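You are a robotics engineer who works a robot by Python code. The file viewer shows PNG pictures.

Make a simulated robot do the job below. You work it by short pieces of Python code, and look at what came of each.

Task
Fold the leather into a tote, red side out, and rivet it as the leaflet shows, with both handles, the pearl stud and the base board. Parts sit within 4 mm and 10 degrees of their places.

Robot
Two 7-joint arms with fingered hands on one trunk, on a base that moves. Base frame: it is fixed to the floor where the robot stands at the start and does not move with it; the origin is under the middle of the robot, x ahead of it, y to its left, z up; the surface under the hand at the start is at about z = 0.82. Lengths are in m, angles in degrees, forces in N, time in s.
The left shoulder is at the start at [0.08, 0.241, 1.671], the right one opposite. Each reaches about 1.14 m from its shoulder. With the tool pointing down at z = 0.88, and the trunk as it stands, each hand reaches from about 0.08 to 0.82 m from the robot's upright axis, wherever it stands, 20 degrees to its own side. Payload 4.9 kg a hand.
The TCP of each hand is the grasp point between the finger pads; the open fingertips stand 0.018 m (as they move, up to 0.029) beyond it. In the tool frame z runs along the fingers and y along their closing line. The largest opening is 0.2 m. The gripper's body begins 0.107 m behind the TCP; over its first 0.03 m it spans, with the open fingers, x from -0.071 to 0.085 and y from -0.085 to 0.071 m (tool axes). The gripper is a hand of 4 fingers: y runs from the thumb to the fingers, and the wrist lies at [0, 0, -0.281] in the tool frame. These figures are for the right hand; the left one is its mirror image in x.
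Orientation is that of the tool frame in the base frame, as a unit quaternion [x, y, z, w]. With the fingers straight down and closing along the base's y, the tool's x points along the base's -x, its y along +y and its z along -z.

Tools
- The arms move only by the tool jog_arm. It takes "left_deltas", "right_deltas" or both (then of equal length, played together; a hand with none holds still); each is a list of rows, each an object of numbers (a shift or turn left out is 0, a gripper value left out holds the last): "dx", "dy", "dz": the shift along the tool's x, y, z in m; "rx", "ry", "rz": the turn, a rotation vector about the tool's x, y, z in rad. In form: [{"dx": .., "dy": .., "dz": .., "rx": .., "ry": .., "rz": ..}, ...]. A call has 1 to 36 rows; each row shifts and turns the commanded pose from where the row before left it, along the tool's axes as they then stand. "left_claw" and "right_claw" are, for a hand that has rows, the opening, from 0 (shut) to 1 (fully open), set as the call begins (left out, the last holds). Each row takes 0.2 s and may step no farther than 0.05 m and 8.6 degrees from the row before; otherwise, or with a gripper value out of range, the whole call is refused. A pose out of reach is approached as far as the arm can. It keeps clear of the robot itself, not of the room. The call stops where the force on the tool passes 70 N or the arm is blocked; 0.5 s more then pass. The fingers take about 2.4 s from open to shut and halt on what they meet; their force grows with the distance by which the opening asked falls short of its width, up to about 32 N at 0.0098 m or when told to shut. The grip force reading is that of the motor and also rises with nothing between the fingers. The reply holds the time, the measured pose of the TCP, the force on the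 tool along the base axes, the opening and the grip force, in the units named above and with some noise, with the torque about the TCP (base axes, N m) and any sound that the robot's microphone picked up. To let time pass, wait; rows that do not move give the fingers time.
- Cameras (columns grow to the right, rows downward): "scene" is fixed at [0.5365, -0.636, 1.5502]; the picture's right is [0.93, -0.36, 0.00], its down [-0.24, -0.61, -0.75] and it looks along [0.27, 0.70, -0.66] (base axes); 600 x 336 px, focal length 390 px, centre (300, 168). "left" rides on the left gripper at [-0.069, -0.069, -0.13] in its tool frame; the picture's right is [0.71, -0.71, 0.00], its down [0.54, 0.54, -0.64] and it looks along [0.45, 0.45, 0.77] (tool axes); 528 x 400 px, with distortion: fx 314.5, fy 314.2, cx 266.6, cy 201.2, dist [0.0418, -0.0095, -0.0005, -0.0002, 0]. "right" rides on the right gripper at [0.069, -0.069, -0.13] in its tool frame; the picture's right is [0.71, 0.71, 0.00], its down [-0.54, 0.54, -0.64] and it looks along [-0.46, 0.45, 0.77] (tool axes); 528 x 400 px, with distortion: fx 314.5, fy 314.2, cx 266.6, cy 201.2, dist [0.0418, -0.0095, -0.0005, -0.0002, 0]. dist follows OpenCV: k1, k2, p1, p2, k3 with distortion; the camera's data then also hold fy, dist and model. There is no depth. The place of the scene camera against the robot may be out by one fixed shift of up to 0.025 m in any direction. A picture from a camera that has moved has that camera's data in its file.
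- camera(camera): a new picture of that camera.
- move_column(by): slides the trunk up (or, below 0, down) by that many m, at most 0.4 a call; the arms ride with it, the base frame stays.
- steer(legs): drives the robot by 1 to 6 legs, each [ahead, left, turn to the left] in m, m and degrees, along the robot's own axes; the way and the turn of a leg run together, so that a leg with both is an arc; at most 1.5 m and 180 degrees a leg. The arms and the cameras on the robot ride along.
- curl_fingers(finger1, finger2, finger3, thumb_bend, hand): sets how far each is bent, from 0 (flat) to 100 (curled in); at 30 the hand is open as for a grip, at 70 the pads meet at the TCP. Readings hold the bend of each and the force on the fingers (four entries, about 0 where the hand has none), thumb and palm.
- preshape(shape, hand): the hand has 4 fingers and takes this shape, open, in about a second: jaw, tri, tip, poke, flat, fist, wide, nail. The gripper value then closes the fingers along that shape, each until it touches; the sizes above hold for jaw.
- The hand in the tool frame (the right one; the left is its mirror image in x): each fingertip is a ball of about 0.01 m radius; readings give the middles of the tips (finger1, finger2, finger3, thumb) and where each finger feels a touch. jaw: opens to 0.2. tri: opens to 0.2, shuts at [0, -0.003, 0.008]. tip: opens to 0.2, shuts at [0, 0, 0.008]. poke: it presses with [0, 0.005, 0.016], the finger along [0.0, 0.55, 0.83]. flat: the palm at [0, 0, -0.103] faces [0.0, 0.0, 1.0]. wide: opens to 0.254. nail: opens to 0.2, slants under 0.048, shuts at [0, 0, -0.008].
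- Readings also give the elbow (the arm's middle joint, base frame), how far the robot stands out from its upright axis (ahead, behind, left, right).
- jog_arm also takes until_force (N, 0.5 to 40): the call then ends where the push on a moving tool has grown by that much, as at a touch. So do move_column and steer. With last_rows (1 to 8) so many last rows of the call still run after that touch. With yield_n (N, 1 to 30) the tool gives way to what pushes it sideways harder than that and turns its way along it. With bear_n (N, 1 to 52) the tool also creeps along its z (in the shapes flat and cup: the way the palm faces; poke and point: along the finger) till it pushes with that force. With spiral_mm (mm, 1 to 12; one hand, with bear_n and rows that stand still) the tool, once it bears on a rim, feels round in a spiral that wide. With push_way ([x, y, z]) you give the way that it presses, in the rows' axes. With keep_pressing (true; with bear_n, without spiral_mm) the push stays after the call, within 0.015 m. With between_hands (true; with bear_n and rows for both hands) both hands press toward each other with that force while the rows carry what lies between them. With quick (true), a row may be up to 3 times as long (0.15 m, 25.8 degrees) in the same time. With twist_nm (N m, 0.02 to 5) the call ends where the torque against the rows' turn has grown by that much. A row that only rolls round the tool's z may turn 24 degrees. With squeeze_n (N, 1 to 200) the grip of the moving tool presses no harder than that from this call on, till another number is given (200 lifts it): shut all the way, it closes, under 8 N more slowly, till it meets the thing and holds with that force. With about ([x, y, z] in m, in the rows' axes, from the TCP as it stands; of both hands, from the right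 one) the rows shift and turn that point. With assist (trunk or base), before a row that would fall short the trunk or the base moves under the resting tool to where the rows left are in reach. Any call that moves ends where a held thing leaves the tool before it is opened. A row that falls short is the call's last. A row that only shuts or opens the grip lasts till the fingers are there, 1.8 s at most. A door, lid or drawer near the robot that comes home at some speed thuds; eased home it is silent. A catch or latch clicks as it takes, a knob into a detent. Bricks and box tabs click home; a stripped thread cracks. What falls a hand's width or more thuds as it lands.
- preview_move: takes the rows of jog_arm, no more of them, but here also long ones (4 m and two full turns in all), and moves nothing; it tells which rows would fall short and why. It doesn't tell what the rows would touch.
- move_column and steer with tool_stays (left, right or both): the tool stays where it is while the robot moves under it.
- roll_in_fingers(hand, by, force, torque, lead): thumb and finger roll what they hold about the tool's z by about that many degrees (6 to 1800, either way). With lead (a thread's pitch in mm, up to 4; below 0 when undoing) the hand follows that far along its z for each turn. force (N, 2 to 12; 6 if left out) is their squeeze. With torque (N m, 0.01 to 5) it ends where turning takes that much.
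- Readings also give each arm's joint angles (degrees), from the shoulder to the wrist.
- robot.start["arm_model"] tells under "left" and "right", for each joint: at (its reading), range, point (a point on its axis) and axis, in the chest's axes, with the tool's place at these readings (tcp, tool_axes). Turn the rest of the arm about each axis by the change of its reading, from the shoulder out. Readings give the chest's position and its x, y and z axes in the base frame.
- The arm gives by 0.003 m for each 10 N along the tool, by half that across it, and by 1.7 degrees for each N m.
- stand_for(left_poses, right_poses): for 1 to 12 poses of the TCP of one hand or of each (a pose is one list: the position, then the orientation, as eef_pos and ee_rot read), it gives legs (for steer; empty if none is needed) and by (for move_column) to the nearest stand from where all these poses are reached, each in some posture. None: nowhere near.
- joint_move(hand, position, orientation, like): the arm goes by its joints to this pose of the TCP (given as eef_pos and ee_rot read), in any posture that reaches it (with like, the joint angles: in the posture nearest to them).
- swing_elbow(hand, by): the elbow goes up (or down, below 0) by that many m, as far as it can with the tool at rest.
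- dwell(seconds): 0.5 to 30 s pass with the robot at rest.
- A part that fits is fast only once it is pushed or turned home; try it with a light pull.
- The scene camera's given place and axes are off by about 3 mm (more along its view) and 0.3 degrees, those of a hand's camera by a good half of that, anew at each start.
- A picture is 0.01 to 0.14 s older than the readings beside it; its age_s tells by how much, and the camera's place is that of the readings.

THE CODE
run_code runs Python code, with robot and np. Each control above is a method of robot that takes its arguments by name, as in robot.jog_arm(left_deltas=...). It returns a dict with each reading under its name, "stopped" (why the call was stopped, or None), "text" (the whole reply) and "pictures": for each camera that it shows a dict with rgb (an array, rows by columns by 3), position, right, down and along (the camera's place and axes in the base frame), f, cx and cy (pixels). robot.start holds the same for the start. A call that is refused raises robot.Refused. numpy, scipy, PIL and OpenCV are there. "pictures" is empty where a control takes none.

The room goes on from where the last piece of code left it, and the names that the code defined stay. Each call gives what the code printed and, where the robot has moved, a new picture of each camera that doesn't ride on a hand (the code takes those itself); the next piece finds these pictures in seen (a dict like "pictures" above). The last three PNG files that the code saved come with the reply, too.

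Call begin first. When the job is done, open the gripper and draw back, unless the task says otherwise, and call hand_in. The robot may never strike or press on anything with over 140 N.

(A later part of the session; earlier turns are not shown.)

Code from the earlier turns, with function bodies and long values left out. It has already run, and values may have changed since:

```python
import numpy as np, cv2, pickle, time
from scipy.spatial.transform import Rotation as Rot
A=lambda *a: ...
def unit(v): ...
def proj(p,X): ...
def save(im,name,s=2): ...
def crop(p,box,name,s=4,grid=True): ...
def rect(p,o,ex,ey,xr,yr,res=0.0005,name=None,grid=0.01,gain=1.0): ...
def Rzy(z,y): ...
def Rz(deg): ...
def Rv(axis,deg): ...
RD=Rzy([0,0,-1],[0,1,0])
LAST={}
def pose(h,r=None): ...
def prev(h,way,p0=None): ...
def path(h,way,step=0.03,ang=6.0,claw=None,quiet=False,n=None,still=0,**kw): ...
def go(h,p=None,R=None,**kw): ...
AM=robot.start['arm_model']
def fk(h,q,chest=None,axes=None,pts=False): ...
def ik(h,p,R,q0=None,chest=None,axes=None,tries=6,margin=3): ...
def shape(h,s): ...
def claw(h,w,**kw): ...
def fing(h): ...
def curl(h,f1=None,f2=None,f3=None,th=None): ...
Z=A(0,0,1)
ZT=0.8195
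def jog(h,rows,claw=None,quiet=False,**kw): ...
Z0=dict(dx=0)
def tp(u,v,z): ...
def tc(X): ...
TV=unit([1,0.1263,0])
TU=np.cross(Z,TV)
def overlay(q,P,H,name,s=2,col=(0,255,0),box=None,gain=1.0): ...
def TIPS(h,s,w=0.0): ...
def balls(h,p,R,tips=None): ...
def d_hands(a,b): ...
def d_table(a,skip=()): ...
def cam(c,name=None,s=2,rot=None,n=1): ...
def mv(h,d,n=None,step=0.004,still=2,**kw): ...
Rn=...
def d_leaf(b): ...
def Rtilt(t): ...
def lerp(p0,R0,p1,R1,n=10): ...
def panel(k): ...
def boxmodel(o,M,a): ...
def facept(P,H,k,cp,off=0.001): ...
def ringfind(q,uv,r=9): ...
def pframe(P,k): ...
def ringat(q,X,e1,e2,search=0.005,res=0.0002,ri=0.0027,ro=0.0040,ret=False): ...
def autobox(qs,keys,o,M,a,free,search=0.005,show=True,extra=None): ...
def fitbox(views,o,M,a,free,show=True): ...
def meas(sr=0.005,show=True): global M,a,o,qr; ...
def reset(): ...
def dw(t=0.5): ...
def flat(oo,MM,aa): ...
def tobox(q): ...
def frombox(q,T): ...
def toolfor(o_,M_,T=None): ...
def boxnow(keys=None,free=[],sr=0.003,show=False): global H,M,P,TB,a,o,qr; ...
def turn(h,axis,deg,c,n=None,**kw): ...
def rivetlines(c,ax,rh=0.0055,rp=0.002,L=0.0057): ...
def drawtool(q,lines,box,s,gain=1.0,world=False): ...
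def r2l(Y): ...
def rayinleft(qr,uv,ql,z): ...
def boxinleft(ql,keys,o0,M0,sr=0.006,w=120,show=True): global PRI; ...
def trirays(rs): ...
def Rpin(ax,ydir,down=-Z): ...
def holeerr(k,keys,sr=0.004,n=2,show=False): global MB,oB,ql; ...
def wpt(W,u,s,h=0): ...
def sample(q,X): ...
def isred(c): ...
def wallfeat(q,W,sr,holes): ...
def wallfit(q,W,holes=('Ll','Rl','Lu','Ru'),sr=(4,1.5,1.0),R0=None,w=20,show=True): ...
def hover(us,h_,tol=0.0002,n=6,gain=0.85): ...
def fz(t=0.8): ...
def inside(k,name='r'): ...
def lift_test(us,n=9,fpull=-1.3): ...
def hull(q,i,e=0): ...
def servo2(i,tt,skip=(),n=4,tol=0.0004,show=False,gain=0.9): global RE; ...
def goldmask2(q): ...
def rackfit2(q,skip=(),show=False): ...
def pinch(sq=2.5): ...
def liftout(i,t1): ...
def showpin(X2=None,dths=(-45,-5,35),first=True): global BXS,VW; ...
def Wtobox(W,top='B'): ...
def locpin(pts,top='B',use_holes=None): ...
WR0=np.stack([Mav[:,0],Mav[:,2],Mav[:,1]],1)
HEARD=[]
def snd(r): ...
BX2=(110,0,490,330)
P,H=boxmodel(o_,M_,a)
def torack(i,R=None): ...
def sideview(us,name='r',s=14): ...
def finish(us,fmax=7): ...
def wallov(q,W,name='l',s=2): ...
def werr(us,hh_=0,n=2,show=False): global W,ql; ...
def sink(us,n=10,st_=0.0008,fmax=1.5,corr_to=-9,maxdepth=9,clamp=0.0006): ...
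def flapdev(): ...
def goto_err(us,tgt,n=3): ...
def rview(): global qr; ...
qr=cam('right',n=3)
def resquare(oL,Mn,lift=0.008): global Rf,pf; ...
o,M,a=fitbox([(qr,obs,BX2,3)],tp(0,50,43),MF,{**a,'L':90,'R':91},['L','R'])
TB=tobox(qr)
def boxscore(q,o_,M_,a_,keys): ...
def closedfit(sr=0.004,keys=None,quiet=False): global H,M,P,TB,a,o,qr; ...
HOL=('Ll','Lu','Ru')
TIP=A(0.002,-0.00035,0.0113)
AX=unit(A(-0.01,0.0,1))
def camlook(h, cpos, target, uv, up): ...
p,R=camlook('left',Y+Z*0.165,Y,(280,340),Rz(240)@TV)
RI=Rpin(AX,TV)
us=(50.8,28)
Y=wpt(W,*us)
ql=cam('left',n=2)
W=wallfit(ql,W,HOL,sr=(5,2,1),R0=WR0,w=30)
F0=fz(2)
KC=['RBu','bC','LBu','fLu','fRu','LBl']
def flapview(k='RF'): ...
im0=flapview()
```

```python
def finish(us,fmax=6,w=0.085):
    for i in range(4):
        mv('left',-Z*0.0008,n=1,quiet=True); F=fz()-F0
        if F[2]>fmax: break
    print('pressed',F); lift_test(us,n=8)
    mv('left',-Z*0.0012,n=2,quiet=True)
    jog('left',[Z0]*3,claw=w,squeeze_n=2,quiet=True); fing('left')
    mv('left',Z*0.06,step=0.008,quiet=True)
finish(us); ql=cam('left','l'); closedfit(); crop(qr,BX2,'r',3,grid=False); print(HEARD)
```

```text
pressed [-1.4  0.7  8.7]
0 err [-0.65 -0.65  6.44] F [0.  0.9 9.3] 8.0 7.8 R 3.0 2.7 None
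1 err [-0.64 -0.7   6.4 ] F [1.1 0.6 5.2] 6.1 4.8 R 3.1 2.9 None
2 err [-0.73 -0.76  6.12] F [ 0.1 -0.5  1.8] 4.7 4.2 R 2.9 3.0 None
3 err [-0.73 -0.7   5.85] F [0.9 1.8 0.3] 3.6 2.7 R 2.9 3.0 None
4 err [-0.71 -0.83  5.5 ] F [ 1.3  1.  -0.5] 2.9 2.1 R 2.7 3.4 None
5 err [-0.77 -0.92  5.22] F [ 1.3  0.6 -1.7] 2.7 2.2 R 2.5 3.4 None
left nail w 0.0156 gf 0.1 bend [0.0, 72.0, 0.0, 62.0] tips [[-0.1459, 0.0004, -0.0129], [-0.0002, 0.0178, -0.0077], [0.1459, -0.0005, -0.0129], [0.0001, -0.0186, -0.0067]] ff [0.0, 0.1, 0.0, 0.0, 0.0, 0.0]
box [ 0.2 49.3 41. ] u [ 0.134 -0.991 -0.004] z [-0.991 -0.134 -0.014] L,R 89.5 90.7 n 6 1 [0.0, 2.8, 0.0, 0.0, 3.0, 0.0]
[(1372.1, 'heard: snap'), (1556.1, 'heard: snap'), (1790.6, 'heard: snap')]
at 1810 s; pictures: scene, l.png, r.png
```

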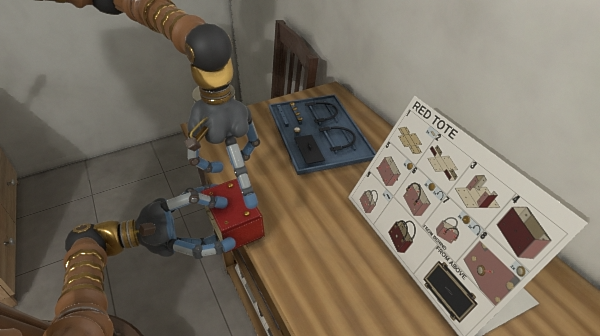

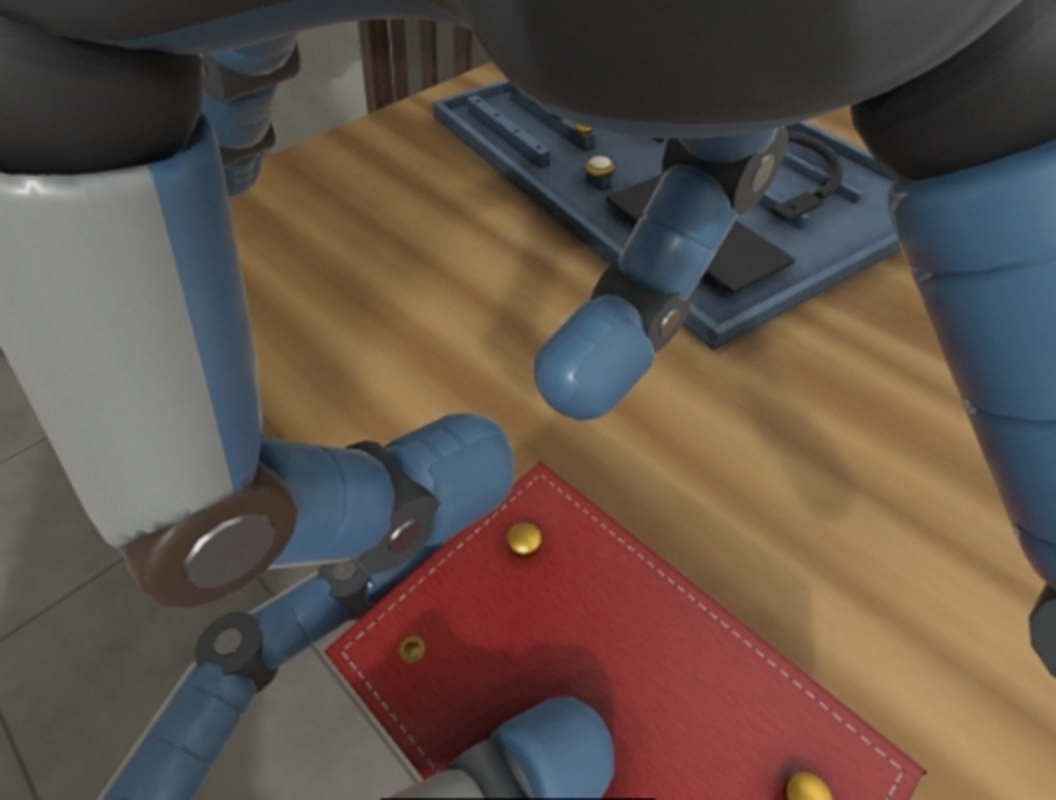

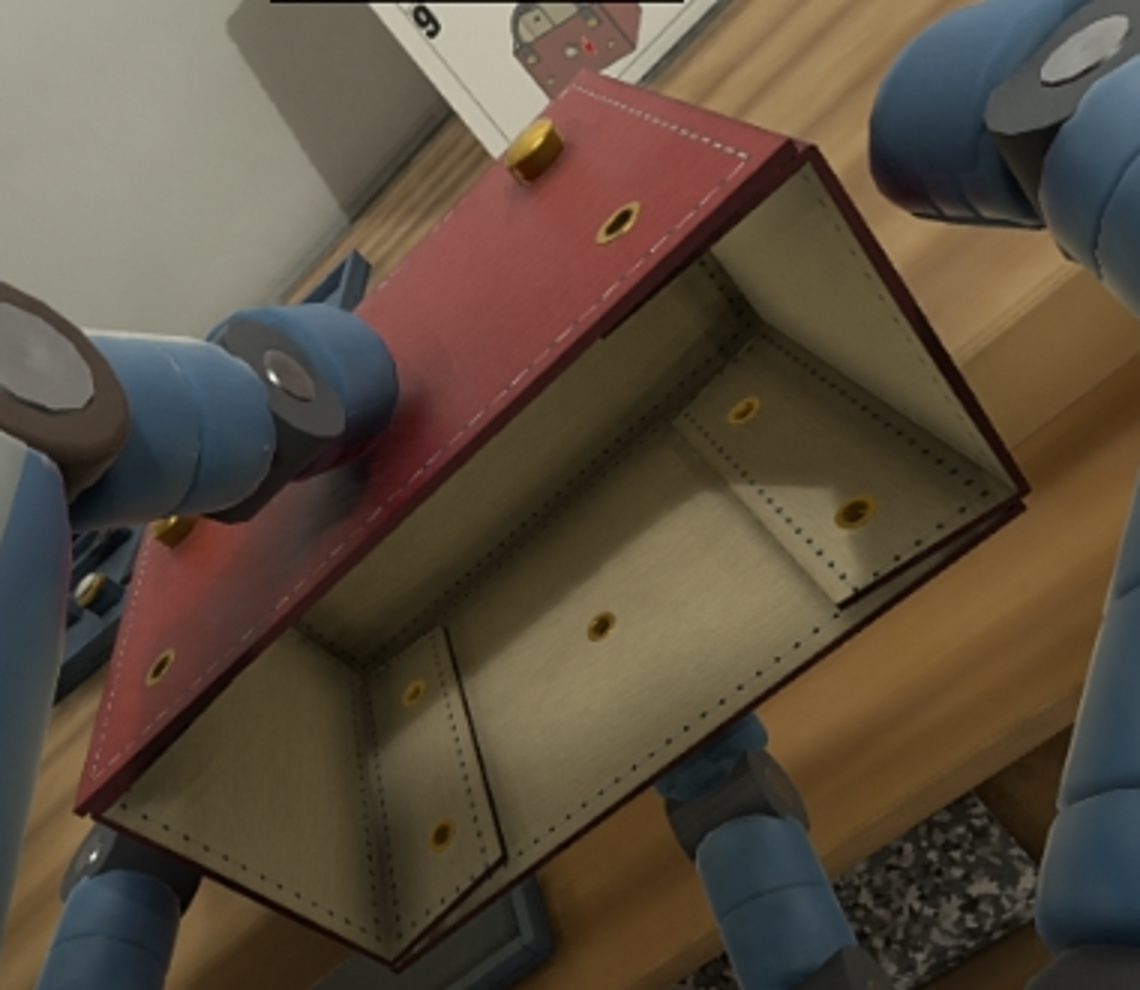

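```python
p0,R0=pose('left'); path('left',[(p0+Z*0.06,R0),(A(0.66,0.33,1.03),Rn)],step=0.025,ang=6)
for azD in [-172,-150,-135,-120]:
    D=A(np.cos(np.radians(azD)),np.sin(np.radians(azD)),0); c=A(0.745,-0.06,ZT)
    apex=c+D*(0.150-0.0475)+Z*0.08; zt=unit(-D-Z*np.tan(np.radians(15)))
    for ysg in (1,-1):
        R=Rzy(zt,Z*ysg); ch=A(0.155,0,1.47)
        e,q=ik('right',apex-R@A(0,0,0.008),R,[60,35,-130,95,-70,-70,100 if ysg>0 else -70],ch,tries=1); print(azD,ysg,e,q,np.round(fk('right',q,ch,pts=True)[3],2),d_table(balls('right',apex,R,TIPS('right','tip',0.008))))
```

```text
left t 1813.7 p [0.66   0.3278 1.0278] z [ 0.021  0.03  -0.999] y [ 0.8   -0.6   -0.002] F [-0.6, 0.7, 0.0] w 0.0157 gf 0.1 stop: None
-172 1 42.2 [  39.   49. -144.  116.  -37. -103.  109.] [ 0.49 -0.42  1.15] (34, 'th.1')
-172 -1 42.2 [  39.   49. -144.  116.  -37. -103.  -71.] [ 0.49 -0.42  1.15] (34, 'f2.1')
-150 1 44.7 [ 101.   49. -144.  116.   -8.   -8.   40.] [ 0.19 -0.56  1.15] (31, 'th.1')
-150 -1 44.7 [ 101.   49. -144.  116.   -8.   -8. -140.] [ 0.19 -0.56  1.15] (31, 'f2.1')
-135 1 0.0 [ 104.   49. -144.  110.  -14.    7.   41.] [ 0.18 -0.55  1.15] (26, 'th.0')
-135 -1 0.0 [ 104.   49. -144.  110.  -14.    7. -139.] [ 0.18 -0.55  1.15] (26, 'f2.0')
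-120 1 0.0 [  97.   48. -131.  101.  -45.   28.   73.] [ 0.22 -0.56  1.15] (26, 'th.0')
-120 -1 0.0 [  98.   48. -131.  101.  -47.   29. -105.] [ 0.22 -0.56  1.15] (26, 'f2.0')
at 1814 s; pictures: scene
```

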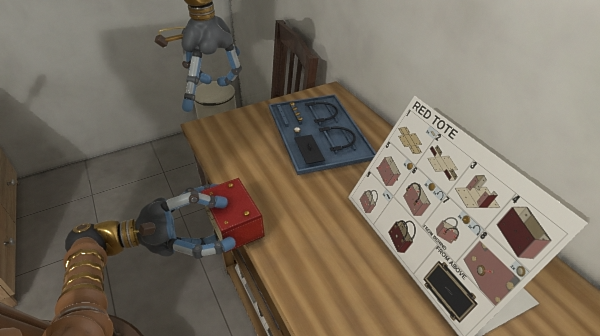

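```python
azD=-120; D=A(np.cos(np.radians(azD)),np.sin(np.radians(azD)),0); CW=A(0.745,-0.06,ZT)
oU=CW-D*(0.0475+0.037)+Z*0.001; MU=np.stack([np.cross(Z,-D),-D,Z],1)
closedfit(); p0,R0=pose('right')
M1=np.stack([-TU,-TV,Z],1); p1,R1=toolfor(tp(-30,60,75),M1)
pU,RU=toolfor(oU+Z*0.06,MU)
e,q1_=ik('right',p1,R1,[30,45,-70,96,45,-105,-130],tries=1); print(e,q1_); print(ik('right',pU,RU,[30,45,-70,96,45,-105,0],tries=1))
_,Ra=fk('right',q1_); _,Rb=fk('right',q1_+[0,0,0,0,0,0,10]); sg=np.sign(Rot.from_matrix(Rb@Ra.T).as_rotvec()[2]); 
tot=(sg*(60-(np.degrees(np.arctan2(-TV[1],-TV[0])))))%360; print(sg,tot)
way=[(p0+Z*0.07,R0),(tp(-20,10,160),lerp(p0,R0,p1,R1,2)[1][1]),(p1,R1)]
for t in np.linspace(0,1,9)[1:]:
    way.append(toolfor(tp(-30,60,75)*(1-t)+(oU+Z*0.06)*t,Rz(sg*tot*t)@M1))
bl=balls('left',*pose('left'))
for p,R in way:
    b=balls('right',p,R); P_,_=boxmodel(p+R@TB[0],R@TB[1],a); print(tc(p),d_table(b)[0],d_hands(b,bl)[0],d_leaf(b),round(min(x[2] for v in P_.values() for x in v)-ZT,3))
print(prev('right',way)[:400])
```

```text
box [ 0.9 50.3 42.9] u [ 0.134 -0.991 -0.002] z [-0.991 -0.134 -0.011] L,R 89.3 90.8 n 6 1 [0.0, 2.8, 0.0, 0.1, 3.1, 0.0]
0.0 [  16.   59.  -73.   86.   51. -112. -130.]
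(np.float64(0.0), array([   9.,   61.,  -59.,   58.,   60., -100.,  -22.]))
-1.0 127.19834317434666
[ -0.  -28.6 125.6] 57 131 307 0.075
[-20.  10. 160.] 104 119 307 0.069
[-30.1  74.8 152.5] 116 148 225 0.075
[-31.6  88.8 150.8] 114 169 211 0.073
[-32.7 101.8 149. ] 113 181 198 0.071
[-33.2 113.8 147.3] 111 177 169 0.07
[-32.8 125.1 145.5] 109 181 145 0.068
[-31.5 135.9 143.8] 107 194 127 0.066
[-29.  146.4 142. ] 106 204 113 0.064
[-25.4 157.1 140.3] 104 210 105 0.063
[-20.8 168.3 138.5] 102 196 103 0.061
every row is in reach
right fingertips at the last pose, as now bent (base frame): [[0.702, 0.041, 0.968], [0.807, 0.052, 0.952], [0.855, -0.036, 0.935], [0.764, -0.025, 0.949]]
at 1814 s; pictures: scene
```

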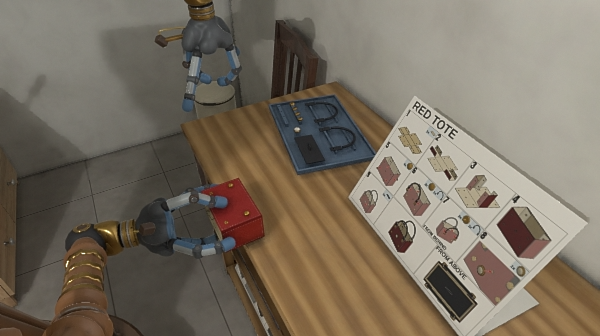

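```python
path('right',way[:3],step=0.012,ang=3); fing('right'); print(LAST['right_joint angles'],LAST['right_elbow'])
closedfit()
path('right',way[3:],step=0.012,ang=4,still=2); print(LAST['right_joint angles'],LAST['right_elbow'])
closedfit(); overlay(qr,P,H,'r',2)
```

```text
right t 1822.8 p [ 0.6874 -0.022   0.9734] z [ 0.009 -0.2   -0.98 ] y [-0.984 -0.176  0.026] F [-0.2, -0.1, -1.0] w 0.0775 gf 2.8 stop: None
right fingers w 0.0775 gf 2.8 bend [39.0, 51.0, 39.0, 63.0] tips [[0.0868, 0.0005, 0.008], [-0.0032, 0.058, 0.0097], [-0.0867, 0.001, 0.0082], [-0.0001, -0.0307, 0.0102]] ff [0.0, 2.7, 0.0, 0.0, 2.9, 0.0]
[17.2, 60.1, -75.6, 88.2, 52.8, -111.2, -128.2] [0.4678, -0.3182, 1.1933]
box [-33.4  60.   75. ] u [ 0.127 -0.991  0.036] z [-0.004  0.035  0.999] L,R 89.2 89.9 n 6 10 [0.0, 2.7, 0.0, 0.0, 2.9, 0.0]
right t 1829.8 p [0.7806 0.0019 0.9576] z [-0.166  0.118 -0.979] y [0.463 0.886 0.029] F [-0.3, -0.7, -0.3] w 0.0775 gf 2.6 stop: None
[10.5, 62.4, -63.2, 60.1, 64.2, -98.9, -20.5] [0.4844, -0.2784, 1.2135]
box [ -6.2 176.8  59.7] u [-0.863  0.503  0.05 ] z [ 0.043 -0.024  0.999] L,R 88.6 91.5 n 6 1 [0.0, 2.7, 0.0, 0.1, 2.9, 0.0]
at 1830 s; pictures: scene, r.png
```

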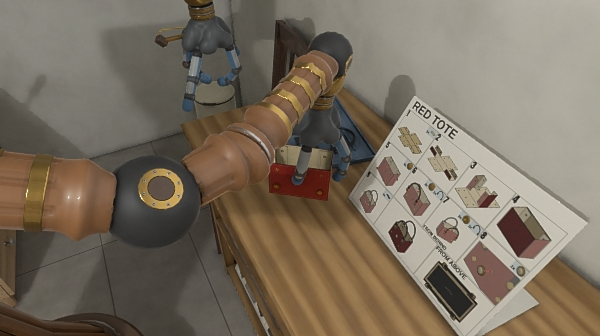

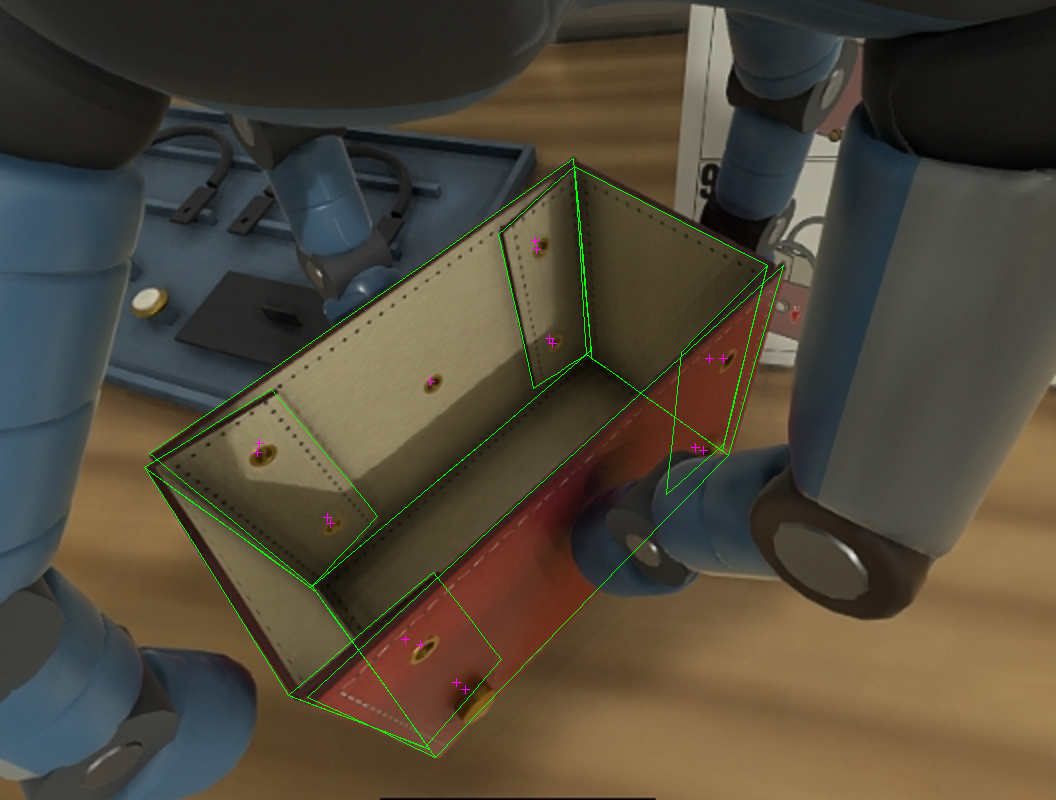

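```python
import inspect, types
out=[]
for k,v in list(globals().items()):
    if isinstance(v,types.FunctionType):
        try: out.append(k+str(inspect.signature(v)))
        except: pass
print('; '.join(out))
```

```text
A(*a); unit(v); ray(p, u, v); onz(p, u, v, z); onplane(p, u, v, p0, n); proj(p, X); tri(obs); save(im, name, s=2); crop(p, box, name, s=4, grid=True); rect(p, o, ex, ey, xr, yr, res=0.0005, name=None, grid=0.01, gain=1.0); camposeR(hand, cpos, target, up=(0, 0, 1)); Rzy(z, y); Rz(deg); Rv(axis, deg); quat(R); upd(r); pose(h, r=None); mkrows(p0, R0, way, step=0.03, ang=6.0, n=None); st(h, r=None); snd(r); cam(c, name=None, s=2, rot=None, n=1); prev(h, way, p0=None); path(h, way, step=0.03, ang=6.0, claw=None, quiet=False, n=None, still=0, **kw); go(h, p=None, R=None, **kw); jm(h, p, R, like=None); un(u, v); least_squares(fun, x0, jac='2-point', bounds=(-inf, inf), method='trf', ftol=1e-08, xtol=1e-08, gtol=1e-08, x_scale=None, loss='linear', f_scale=1.0, diff_step=None, tr_solver=None, tr_options=None, jac_sparsity=None, max_nfev=None, verbose=0, args=(), kwargs=None, callback=None, workers=None); fk(h, q, chest=None, axes=None, pts=False); ik(h, p, R, q0=None, chest=None, axes=None, tries=6, margin=3); shape(h, s); claw(h, w, **kw); fing(h); handview(q, h='left', xr=(-0.1, 0.1), yr=(-0.04, 0.16), res=0.0004); curl(h, f1=None, f2=None, f3=None, th=None); settle(h, p, R=None, tol=0.0007, n=3, **kw); rot180(q); hh(u, v); darkspot(q, u, v, r=4); ikok(h, p, R); calviews(h, specs); corr(q, x); _cam0(c, name=None, s=2, rot=0); bp(u, v, z); jog(h, rows, claw=None, quiet=False, **kw); tp(u, v, z); tc(X); model(c, ang, a=None, zt=0.001); overlay(q, P, H, name, s=2, col=(0, 255, 0), box=None, gain=1.0); findblank(q, c, ang, keys=None, a=None, r=4, zt=0.0012, show='a');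 setblank(x); linkage(r, z); TIPS(h, s, w=0.0); balls(h, p, R, tips=None); d_hands(a, b); d_table(a, skip=()); d_poly(a, P, skip=()); tipto(X, R, t); cs(d); holdpose(X, az, tilt); pushR(az, pitch); flaptip(u, th, s=20, r=12, sg=-1); press(h, d, f=3, maxd=0.025, step=0.002); nudge(h, d, **kw); sweep(h, R, pts, tip=array([0.   , 0.   , 0.008]), lim=8); ov_angles(q, key, angs, base=None); masks(q); redfit(q, key, base=None, rng=(20, 170), c=None, ang=None); pnp(q, x, keys, a); unc(q, h); dw(t=0.5); intool(q, X); fromtool(q, t); goldmask(q); blob(m, uv, r); mv(h, d, n=None, step=0.004, still=2, **kw); rackfit(q, use, dz=-0.003); pearlmask(q); servo(tt, use=[4, 5, 8], i=3, n=3, tol=0.0004); cut(q, box, s); tryh(h); arcpath(h, R, pts, tip=array([0.   , 0.   , 0.008]), step=0.004, lim=8, **kw); camfix(q, keys, a=None, r=6); rotway(p0, R0, C, deg, n, shift=(0, 0, 0)); rel(h, p0, R0, way, step=0.01, ang=3, still=2, **kw); fitpts(q, obs, x0, a=None); pinchpt(); _model(c, ang, a=None, zt=0.001); sidepose(sg, sig, s=83, w=20, tilt=None, v=-35); sp(sig); fitang(q, obs, a, free); walltip(u, th, s=80, r=12, sg=-1); rolled(rho, a); rolltip(u, rho, s=76); d_leaf(b); rollpose(rho, s=74); px(u, v, box, s); fitall(q, obs, a, free, box, s, corners={}); rz_of(b); b_of(r); tipsB(h, b); Rtilt(t); onepose(tilt, bth=59, v=4, dz=0); holdpose2(X, az, tilt, b2); lerp(p0, R0, p1, R1, n=10); panel(k); boxmodel(o, M, a); facept(P, H, k, cp, off=0.001); fitbox(views, o, M, a, free, show=True); ringfind(q, uv, r=9); pframe(P, k); ringat(q, X, e1, e2, search=0.005, res=0.0002, ri=0.0027, ro=0.004, ret=False); autobox(qs, keys, o, M, a, free, search=0.005, show=True, extra=None); flat(oo, MM, aa); meas(sr=0.005, show=True); reset(); tobox(q); frombox(q, T); toolfor(o_, M_, T=None); boxnow(keys=None, free=[],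 sr=0.003, show=False); turn(h, axis, deg, c, n=None, **kw); rivetlines(c, ax, rh=0.0055, rp=0.002, L=0.0057); drawtool(q, lines, box, s, gain=1.0, world=False); r2l(Y); rayinleft(qr, uv, ql, z); boxinleft(ql, keys, o0, M0, sr=0.006, w=120, show=True); trirays(rs); Rpin(ax, ydir, down=array([-0., -0., -1.])); holeerr(k, keys, sr=0.004, n=2, show=False); wpt(W, u, s, h=0); sample(q, X); isred(c); wallfeat(q, W, sr, holes); wallfit(q, W, holes=('Ll', 'Rl', 'Lu', 'Ru'), sr=(4, 1.5, 1.0), R0=None, w=20, show=True); werr(us, hh_=0, n=2, show=False); hover(us, h_, tol=0.0002, n=6, gain=0.85); fz(t=0.8); sink(us, n=10, st_=0.0008, fmax=1.5, corr_to=-9, maxdepth=9, clamp=0.0006); inside(k, name='r'); lift_test(us, n=9, fpull=-1.3); hull(q, i, e=0); rackfit2(q, skip=(), show=False); servo2(i, tt, skip=(), n=4, tol=0.0004, show=False, gain=0.9); goldmask2(q); pinch(sq=2.5); liftout(i, t1); showpin(X2=None, dths=(-45, -5, 35), first=True); Wtobox(W, top='B'); locpin(pts, top='B', use_holes=None); _snd(r); closedfit(sr=0.004, keys=None, quiet=False); torack(i, R=None); sideview(us, name='r', s=14); finish(us, fmax=6, w=0.085); wallov(q, W, name='l', s=2); flapdev(); goto_err(us, tgt, n=3); rview(); resquare(oL, Mn, lift=0.008); boxscore(q, o_, M_, a_, keys); camlook(h, cpos, target, uv, up); flapview(k='RF')
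at 1830 s; pictures: none, as the robot has not moved
```

```python
qs=cam('scene','s',2); closedfit(); overlay(qr,P,H,'r',2); ql=cam('left','l',2)
```

```text
box [ -6.3 177.2  60. ] u [-0.864  0.501  0.042] z [ 0.036 -0.023  0.999] L,R 88.7 91.3 n 6 0 [0.0, 2.7, 0.0, 0.1, 2.9, 0.0]
at 1830 s; pictures: s.png, r.png, l.png
```

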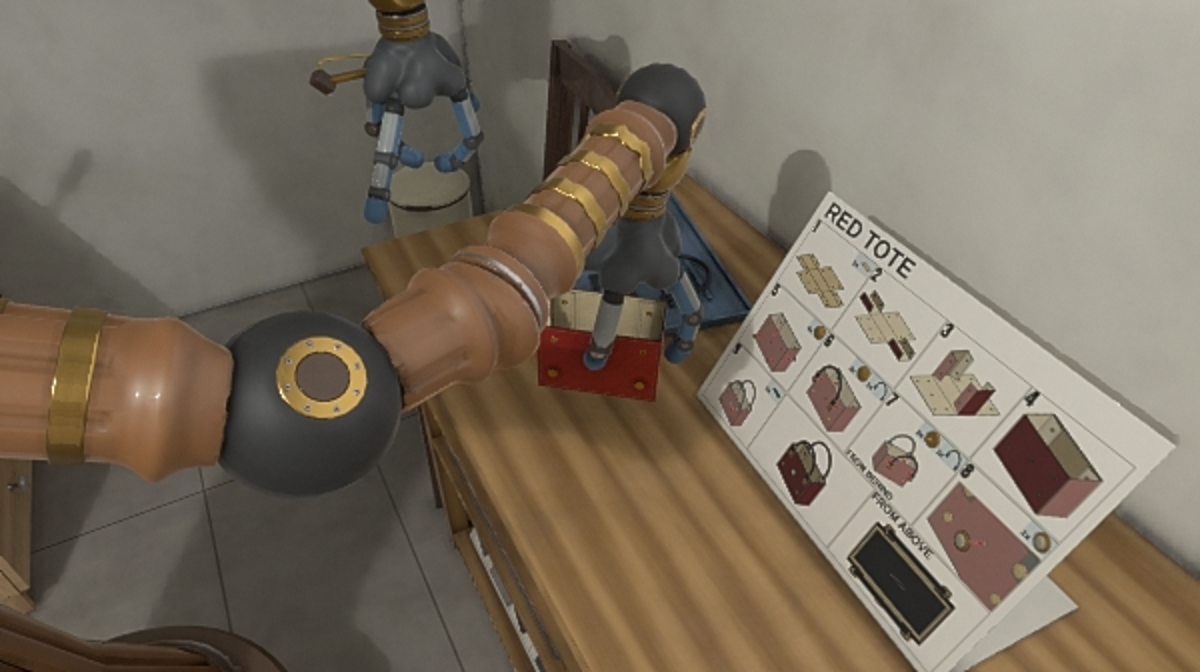

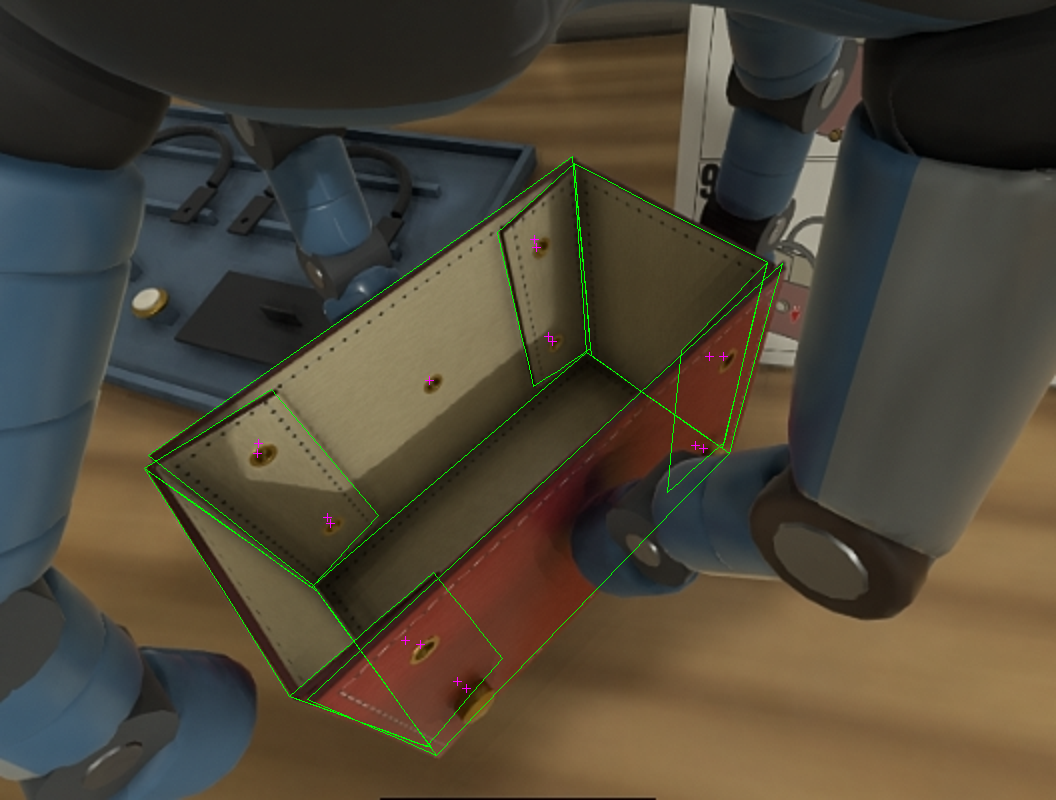

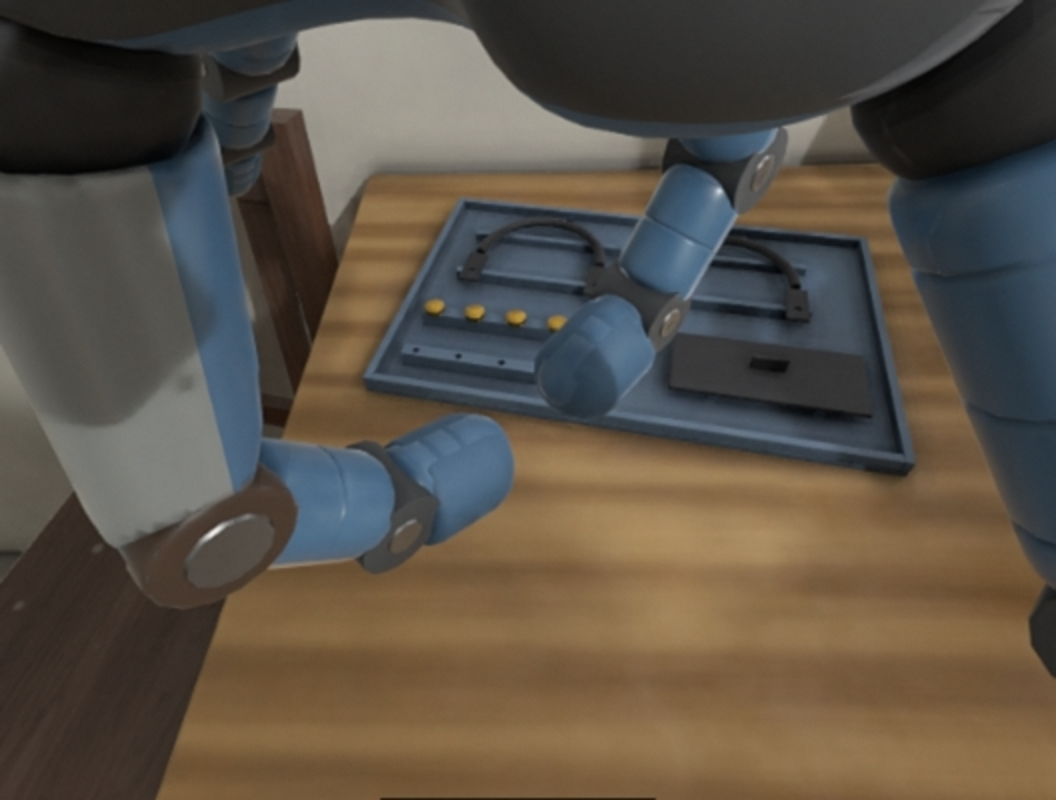

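```python
print(AM['right']['range'],AM['left']['range']); print({k:v for k,v in LAST.items() if 'out' in k or 'chest' in k or 'base' in k or 'stand' in k}); print(robot.start['chest position'] if 'chest position' in robot.start else '')
print(M, oU, MU)
def Mstand(fd):
    v=unit(A(fd[0],fd[1],0)); return np.stack([np.cross(Z,v),v,Z],1)
q=A(LAST['right_joint angles'])
for sgn in (-1,1):
    q=A(LAST['right_joint angles'])
    for t in np.linspace(0,1,6):
        ang=60+(-150 if sgn<0 else 210)*t; fd=A(np.cos(np.radians(ang)),np.sin(np.radians(ang)))
        o_=A(0.785,0.012,ZT+0.05)*(1-t)+t*A(0.735,-0.085,ZT+0.05)
        p_,R_=toolfor(o_,Mstand(fd)); e,q=ik('right',p_,R_,q,tries=1); b=balls('right',p_,R_); print(sgn,round(ang),e,q,np.round(R_[:,2],2),d_leaf(b),d_table(b))
```

```text
[[-107.0, 107.0], [-66.0, 124.0], [-147.0, 147.0], [2.0, 147.0], [-164.0, 164.0], [-115.0, 115.0], [-172.0, 172.0]] [[-107.0, 107.0], [-66.0, 124.0], [-147.0, 147.0], [2.0, 147.0], [-164.0, 164.0], [-115.0, 115.0], [-172.0, 172.0]]
{'stands out': [0.892, 0.3, 0.683, 0.37], 'chest position': [0.0073, 0.0032, 1.4053], 'chest axes': [[1.0, 0.0, -0.0054], [0.0, 1.0, -0.0016], [0.0054, 0.0016, 1.0]], "right joints allow a turn about the tool's z of": [200.0, -150.0], 'left hand out of reach, approached as far as the arm can': 'row 15 (row 15: the arm would meet the other arm; short by 0.006 m and 6.0 degrees)', "left joints allow a turn about the tool's z of": [180.0, -170.0]}
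[0.0063, 0.001, 1.671]
[[-0.8644  0.5016  0.0357]
 [ 0.5011  0.8651 -0.0227]
 [ 0.0422  0.0017  0.9991]] [0.7873 0.0132 0.8205] [[-0.866  0.5    0.   ]
 [ 0.5    0.866  0.   ]
 [ 0.    -0.     1.   ]]
-1 60 0.0 [ 11.  62. -65.  61.  62. -97. -20.] [-0.13  0.1  -0.99] 101 (95, 'f3.tip')
-1 30 0.0 [ 16.  55. -61.  72.  56. -99.  11.] [-0.06  0.15 -0.99] 140 (95, 'f3.tip')
-1 0 0.0 [  18.   49.  -56.   81.   47. -101.   40.] [ 0.02  0.16 -0.99] 145 (95, 'f3.tip')
-1 -30 0.0 [  18.   43.  -51.   87.   37. -104.   68.] [ 0.1   0.13 -0.99] 160 (95, 'f3.tip')
-1 -60 0.0 [  15.   39.  -46.   91.   28. -107.   94.] [ 0.15  0.06 -0.99] 148 (95, 'f3.tip')
-1 -90 0.0 [  12.   36.  -41.   92.   19. -111.  120.] [ 0.16 -0.02 -0.99] 142 (95, 'f3.tip')
1 60 0.0 [ 11.  62. -65.  61.  62. -97. -20.] [-0.13  0.1  -0.99] 101 (95, 'f3.tip')
1 102 0.0 [ 10.  66. -72.  57.  67. -98. -61.] [-0.16 -0.01 -0.99] 93 (95, 'f3.tip')
1 144 0.0 [ 11.  70. -80.  61.  68. -97. -99.] [-0.11 -0.12 -0.99] 124 (95, 'f3.tip')
1 186 0.0 [  16.   73.  -90.   70.   69.  -92. -133.] [-0.   -0.16 -0.99] 143 (95, 'f3.tip')
1 228 0.0 [  20.   84. -106.   82.   77.  -77. -165.] [ 0.1  -0.12 -0.99] 145 (95, 'f3.tip')
1 270 36.8 [  10.  111. -144.  102.   74.  -34. -169.] [ 0.16 -0.02 -0.99] 142 (95, 'f3.tip')
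at 1830 s; pictures: none, as the robot has not moved
```

```python
way=[]
for t in np.linspace(0.1,1,10):
    ang=60-150*t; fd=A(np.cos(np.radians(ang)),np.sin(np.radians(ang)))
    o_=A(0.785,0.012,ZT+0.055)*(1-t)+t*A(0.75,-0.085,ZT+0.045)
    way.append(toolfor(o_,Mstand(fd)))
path('right',way,step=0.01,ang=4,still=3); print(LAST['right_joint angles'])
closedfit(); overlay(qr,P,H,'r',2)
```

```text
right t 1839.0 p [ 0.7485 -0.0691  0.9418] z [ 0.164 -0.022 -0.986] y [ 0.05  -0.998  0.03 ] F [-0.7, -0.3, -0.3] w 0.0775 gf 2.5 stop: None
[15.9, 39.7, -48.1, 90.1, 24.2, -108.3, 123.8]
box [-99.8 129.5  44.4] u [1.    0.004 0.024] z [-0.024 -0.013  1.   ] L,R 89.2 90.2 n 6 0 [0.0, 2.6, 0.1, 0.1, 2.9, 0.0]
at 1839 s; pictures: scene, r.png
```

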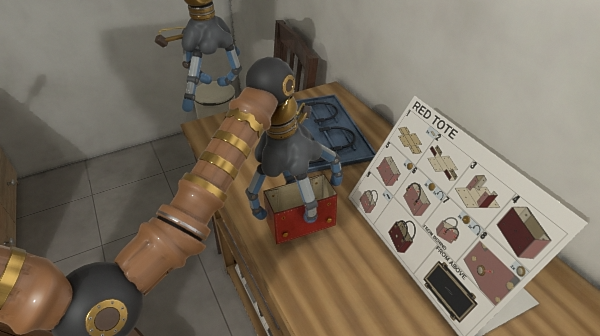

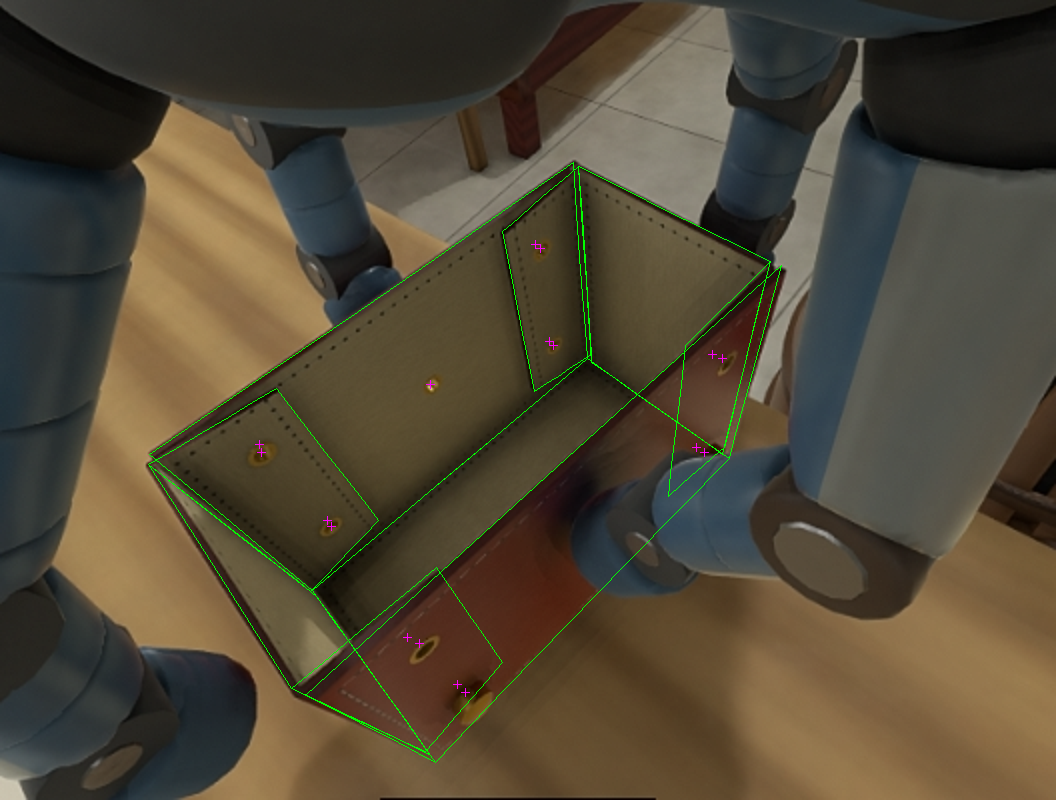

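```python
MS=Mstand((0,-1)); oS=A(0.75,-0.085,ZT+0.001)
pf,Rf=toolfor(oS,MS); go('right',pf+Z*0.007,Rf,step=0.006,ang=1.5,still=3); closedfit()
dw(1.5); Fa=A(LAST['right_ft_force']); print(Fa)
for i in range(14):
    mv('right',-Z*0.001,n=1,still=2,quiet=True); dw(0.8); F=A(LAST['right_ft_force'])-Fa; print(i,np.round(F,2),pose('right')[0][2],LAST['right_finger forces'])
    if F[2]>0.8: break
closedfit()
```

```text
right t 1840.9 p [ 0.7525 -0.071   0.9076] z [ 0.146 -0.033 -0.989] y [ 0.039 -0.998  0.039] F [-0.2, -0.3, 0.4] w 0.0775 gf 2.8 stop: None
box [-103.3  131.4    8. ] u [ 1.    -0.004  0.009] z [-0.009 -0.001  1.   ] L,R 89.2 90.4 n 6 0 [0.1, 2.6, 0.0, 0.0, 2.8, 0.0]
[ 1.   0.7 -1. ]
0 [-1.7 -0.7  0.2] 0.907 [0.0, 2.7, 0.0, 0.0, 2.8, 0.0]
1 [-1.1 -0.7  0.2] 0.907 [0.0, 2.7, 0.1, 0.0, 2.8, 0.0]
2 [-0.5 -0.1 -0.1] 0.9043 [0.1, 2.8, 0.1, 0.0, 2.7, 0.0]
3 [-0.5 -0.7  0.8] 0.9024 [0.0, 2.7, 0.0, 0.1, 2.8, 0.0]
4 [-0.8 -0.1  0.2] 0.9014 [0.0, 2.6, 0.0, 0.2, 2.8, 0.0]
5 [-1.5 -0.5  0.8] 0.9015 [0.0, 2.7, 0.0, 0.0, 2.8, 0.1]
6 [-1.  -0.2 -0.2] 0.9005 [0.1, 2.7, 0.0, 0.1, 2.8, 0.0]
7 [-0.9 -0.9  0. ] 0.9008 [0.0, 2.7, 0.0, 0.0, 2.8, 0.0]
8 [-2.  -0.9  0.5] 0.899 [0.1, 2.7, 0.0, 0.0, 2.7, 0.0]
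9 [-0.5  0.  -0.1] 0.899 [0.0, 2.8, 0.0, 0.1, 2.6, 0.0]
10 [-1.  -1.5  3.4] 0.8985 [0.0, 3.4, 0.0, 0.0, 2.5, 0.1]
box [-103.4  129.9    0.5] u [ 1.    -0.005  0.002] z [-0.002 -0.002  1.   ] L,R 89.3 90.3 n 6 1 [0.0, 3.4, 0.0, 0.0, 2.5, 0.1]
at 1859 s; pictures: scene
```

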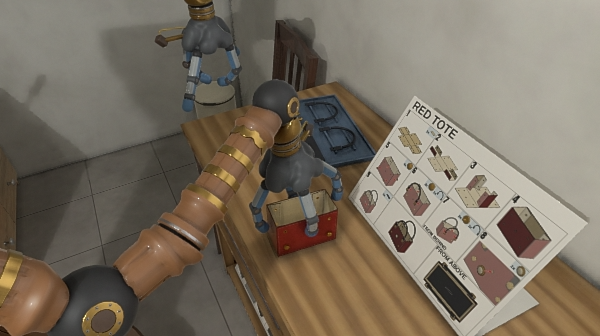

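```python
mv('right',Z*0.0005,n=1,still=2,quiet=True)
curl('right',None,45,None,56); fing('right')
curl('right',35,36,35,42); fing('right')
mv('right',Z*0.02,step=0.005,quiet=True)
qr=cam('right',n=3); o,M,a=autobox(qr,KC,o,M,{**a,'F':90,'LF':90,'RF':90},['L','R']); P,H=boxmodel(o,M,a); overlay(qr,P,H,'r',2); save(qr['rgb'],'r2',2); print(KC)
```

```text
right fingers w 0.0826 gf 0.1 bend [39.0, 45.0, 39.0, 56.0] tips [[0.0871, 0.0003, 0.0078], [-0.0001, 0.072, 0.0081], [-0.0875, 0.0001, 0.0085], [0.0004, -0.0451, 0.008]] ff [0.0, 0.1, 0.0, 0.0, 0.1, 0.0]
right fingers w 0.1041 gf 0.1 bend [35.0, 38.0, 35.0, 41.0] tips [[0.0961, 0.0001, 0.0088], [0.0, 0.0908, 0.0084], [-0.0969, 0.0004, 0.0071], [-0.0004, -0.07, 0.0097]] ff [0.0, 0.1, 0.0, 0.0, 0.0, 0.1]
scores [0.17, 0.16, 0.22, 0.2, 0.16, 0.19]
o [ 0.7522 -0.087   0.8206] u [1.    0.001 0.01 ] z [-0.01   0.002  1.   ] {'L': 89.3, 'R': 91.0} res [0.4 0.8 0.9 0.4 0.4 1.4]
['RBu', 'bC', 'LBu', 'fLu', 'fRu', 'LBl']
at 1864 s; pictures: scene, r.png, r2.png
```

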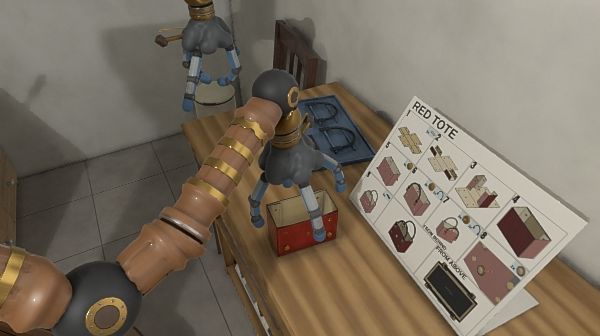

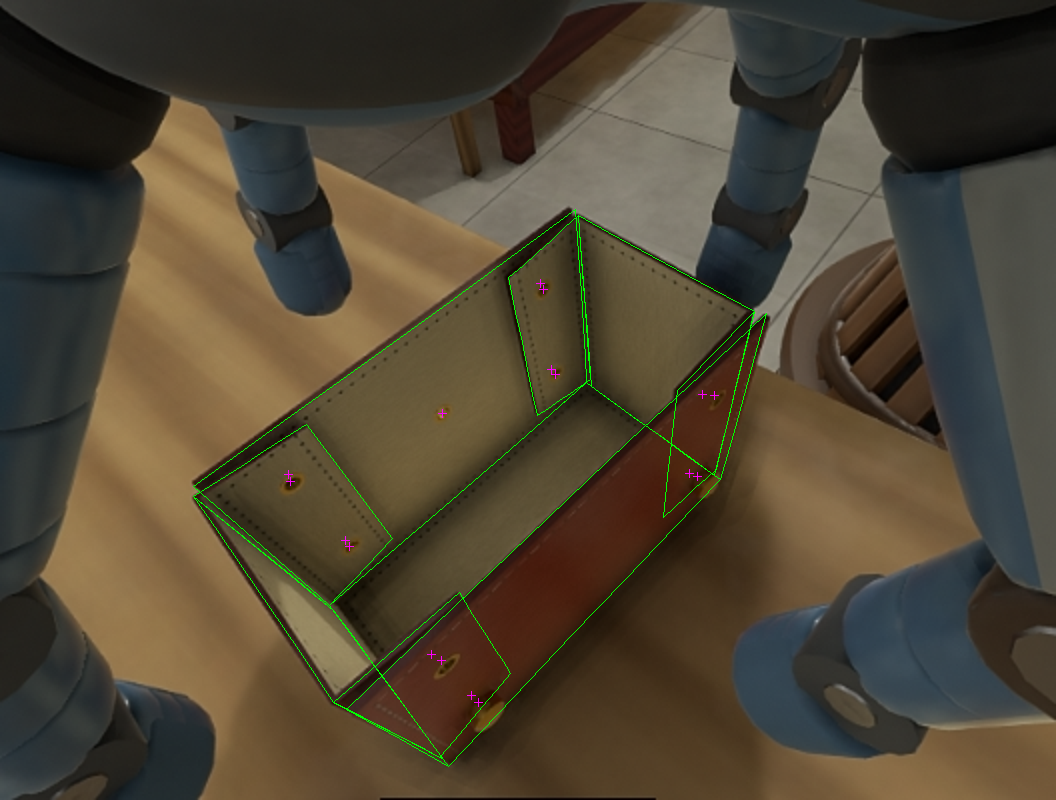

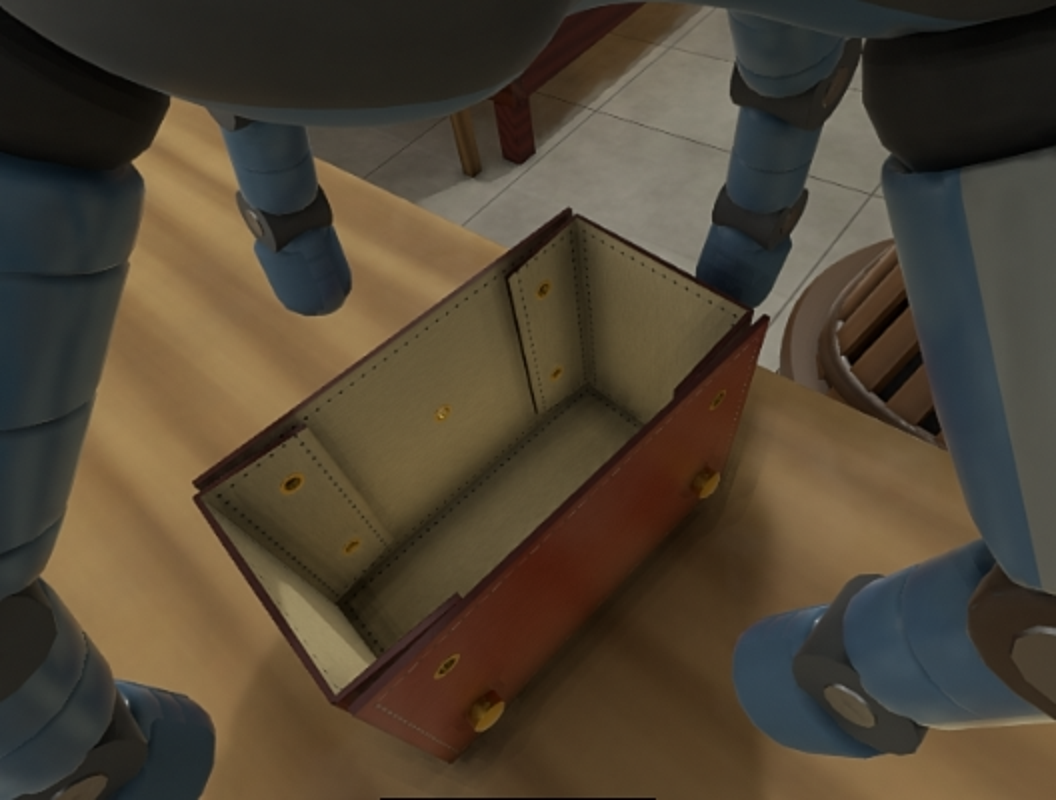

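```python
mv('right',Z*0.08,step=0.02,quiet=True)
jog('right',[Z0],squeeze_n=200,quiet=True); shape('right','jaw')
p0,R0=pose('right')
Rp=Rz(-60)@RD
print(np.round(R0[:,1],2),np.round(Rp[:,1],2))
Rm=Rzy(-Z,(1,0,0)); Re=Rzy(-Z,(0.5,0.866,0))
q=A(LAST['right_joint angles'])
for p_,R_ in [(A(0.66,-0.22,1.04),Rm),(A(0.5,-0.40,1.04),Re)]:
    e,q=ik('right',p_,R_,q,tries=1); print(e,q,d_leaf(balls('right',p_,R_)))
# left plan
oS=o.copy(); oS[2]=ZT+0.001; MS=Mstand(M[:,1]); E0=oS-MS[:,1]*0.037-Z*0.001; AXL=-MS[:,0]
Rg=Rzy(-Z,-MS[:,1]); pg=oS+MS[:,1]*0.036+Z*0.085
q=A(LAST['left_joint angles']); print(q)
for th in [0,15,30,45,60]:
    Q=Rv(AXL,th); p_=E0+Q@(pg-E0); R_=Q@Rg; e,q=ik('left',p_,R_,q,tries=1); b=balls('left',p_,R_,TIPS('left','tipsq',0.002)); print(th,np.round(p_,3),e,q,d_leaf(b),d_table(b))
```

```text
[ 0.04 -1.    0.04] [0.87 0.5  0.  ]
0.0 [  46.   59.  -73.  106.   62. -112.   49.] 234
0.0 [  82.   64.  -88.  127.   70. -107.  -18.] 398
[ 59.1  81.4 -94.9 106.7  78.  -88.1  11.4]
0 [ 0.752 -0.123  0.906] 0.0 [ -1.  63. -72.  57.  58. -89. 144.] 79 (66, 'f2.tip')
15 [ 0.752 -0.098  0.921] 0.0 [ 11.  57. -69.  70.  61. -84. 141.] 85 (80, 'f2.tip')
30 [ 0.752 -0.07   0.93 ] 0.0 [ 20.  51. -64.  75.  67. -79. 132.] 89 (87, 'f2.tip')
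45 [ 0.752 -0.041  0.932] 0.0 [ 26.  43. -58.  76.  75. -76. 119.] 88 (86, 'f2.1')
60 [ 0.752 -0.012  0.926] 0.0 [ 28.  38. -52.  70.  86. -76. 104.] 85 (71, 'f2.0')
at 1866 s; pictures: scene
```

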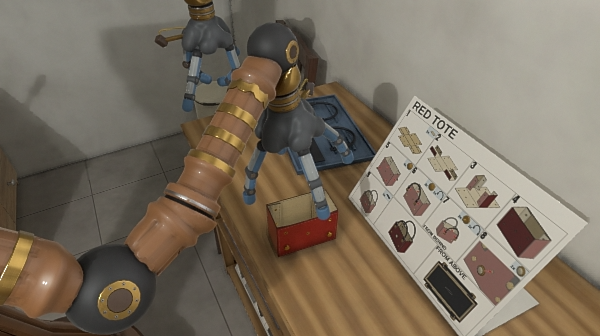

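```python
path('right',[(A(0.66,-0.22,1.04),Rm),(A(0.5,-0.40,1.04),Re)],step=0.025,ang=7); print(LAST['right_joint angles'])
p0,R0=pose('left'); print(np.round(R0,2))
jog('left',[Z0],squeeze_n=200,quiet=True); shape('left','tip'); claw('left',0.15)
way=lerp(p0,R0,pg+Z*0.09,Rg,6)[1:]
q=A(LAST['left_joint angles'])
for p_,R_ in way: e,q=ik('left',p_,R_,q,tries=1); print(e,q,d_hands(balls('left',p_,R_),balls('right',*pose('right'))))
```

```text
right t 1871.8 p [ 0.5016 -0.4013  1.0407] z [-0.006 -0.    -1.   ] y [ 0.499  0.867 -0.003] F [-1.6, 0.6, -0.3] w 0.2 gf 0.0 stop: None
[82.2, 75.9, -94.0, 127.6, 76.3, -95.6, -14.8]
[[ 0.6   0.8   0.02]
 [ 0.8  -0.6   0.03]
 [ 0.04 -0.   -1.  ]]
0.0 [ 50.  79. -93. 103.  77. -90.  37.] (404, 'f1.tip', 'f2.tip')
0.0 [ 41.  77. -91.  99.  75. -92.  63.] (347, 'f1.tip', 'f2.tip')
0.0 [ 32.  75. -89.  93.  74. -93.  87.] (308, 'cam', 'f2.1')
0.0 [ 23.  73. -86.  85.  73. -93. 109.] (265, 'cam', 'f2.1')
0.0 [ 13.  72. -82.  75.  71. -93. 130.] (229, 'th.0', 'f2.tip')
0.0 [  1.  71. -77.  63.  67. -93. 149.] (169, 'f3.tip', 'f2.tip')
at 1878 s; pictures: scene
```

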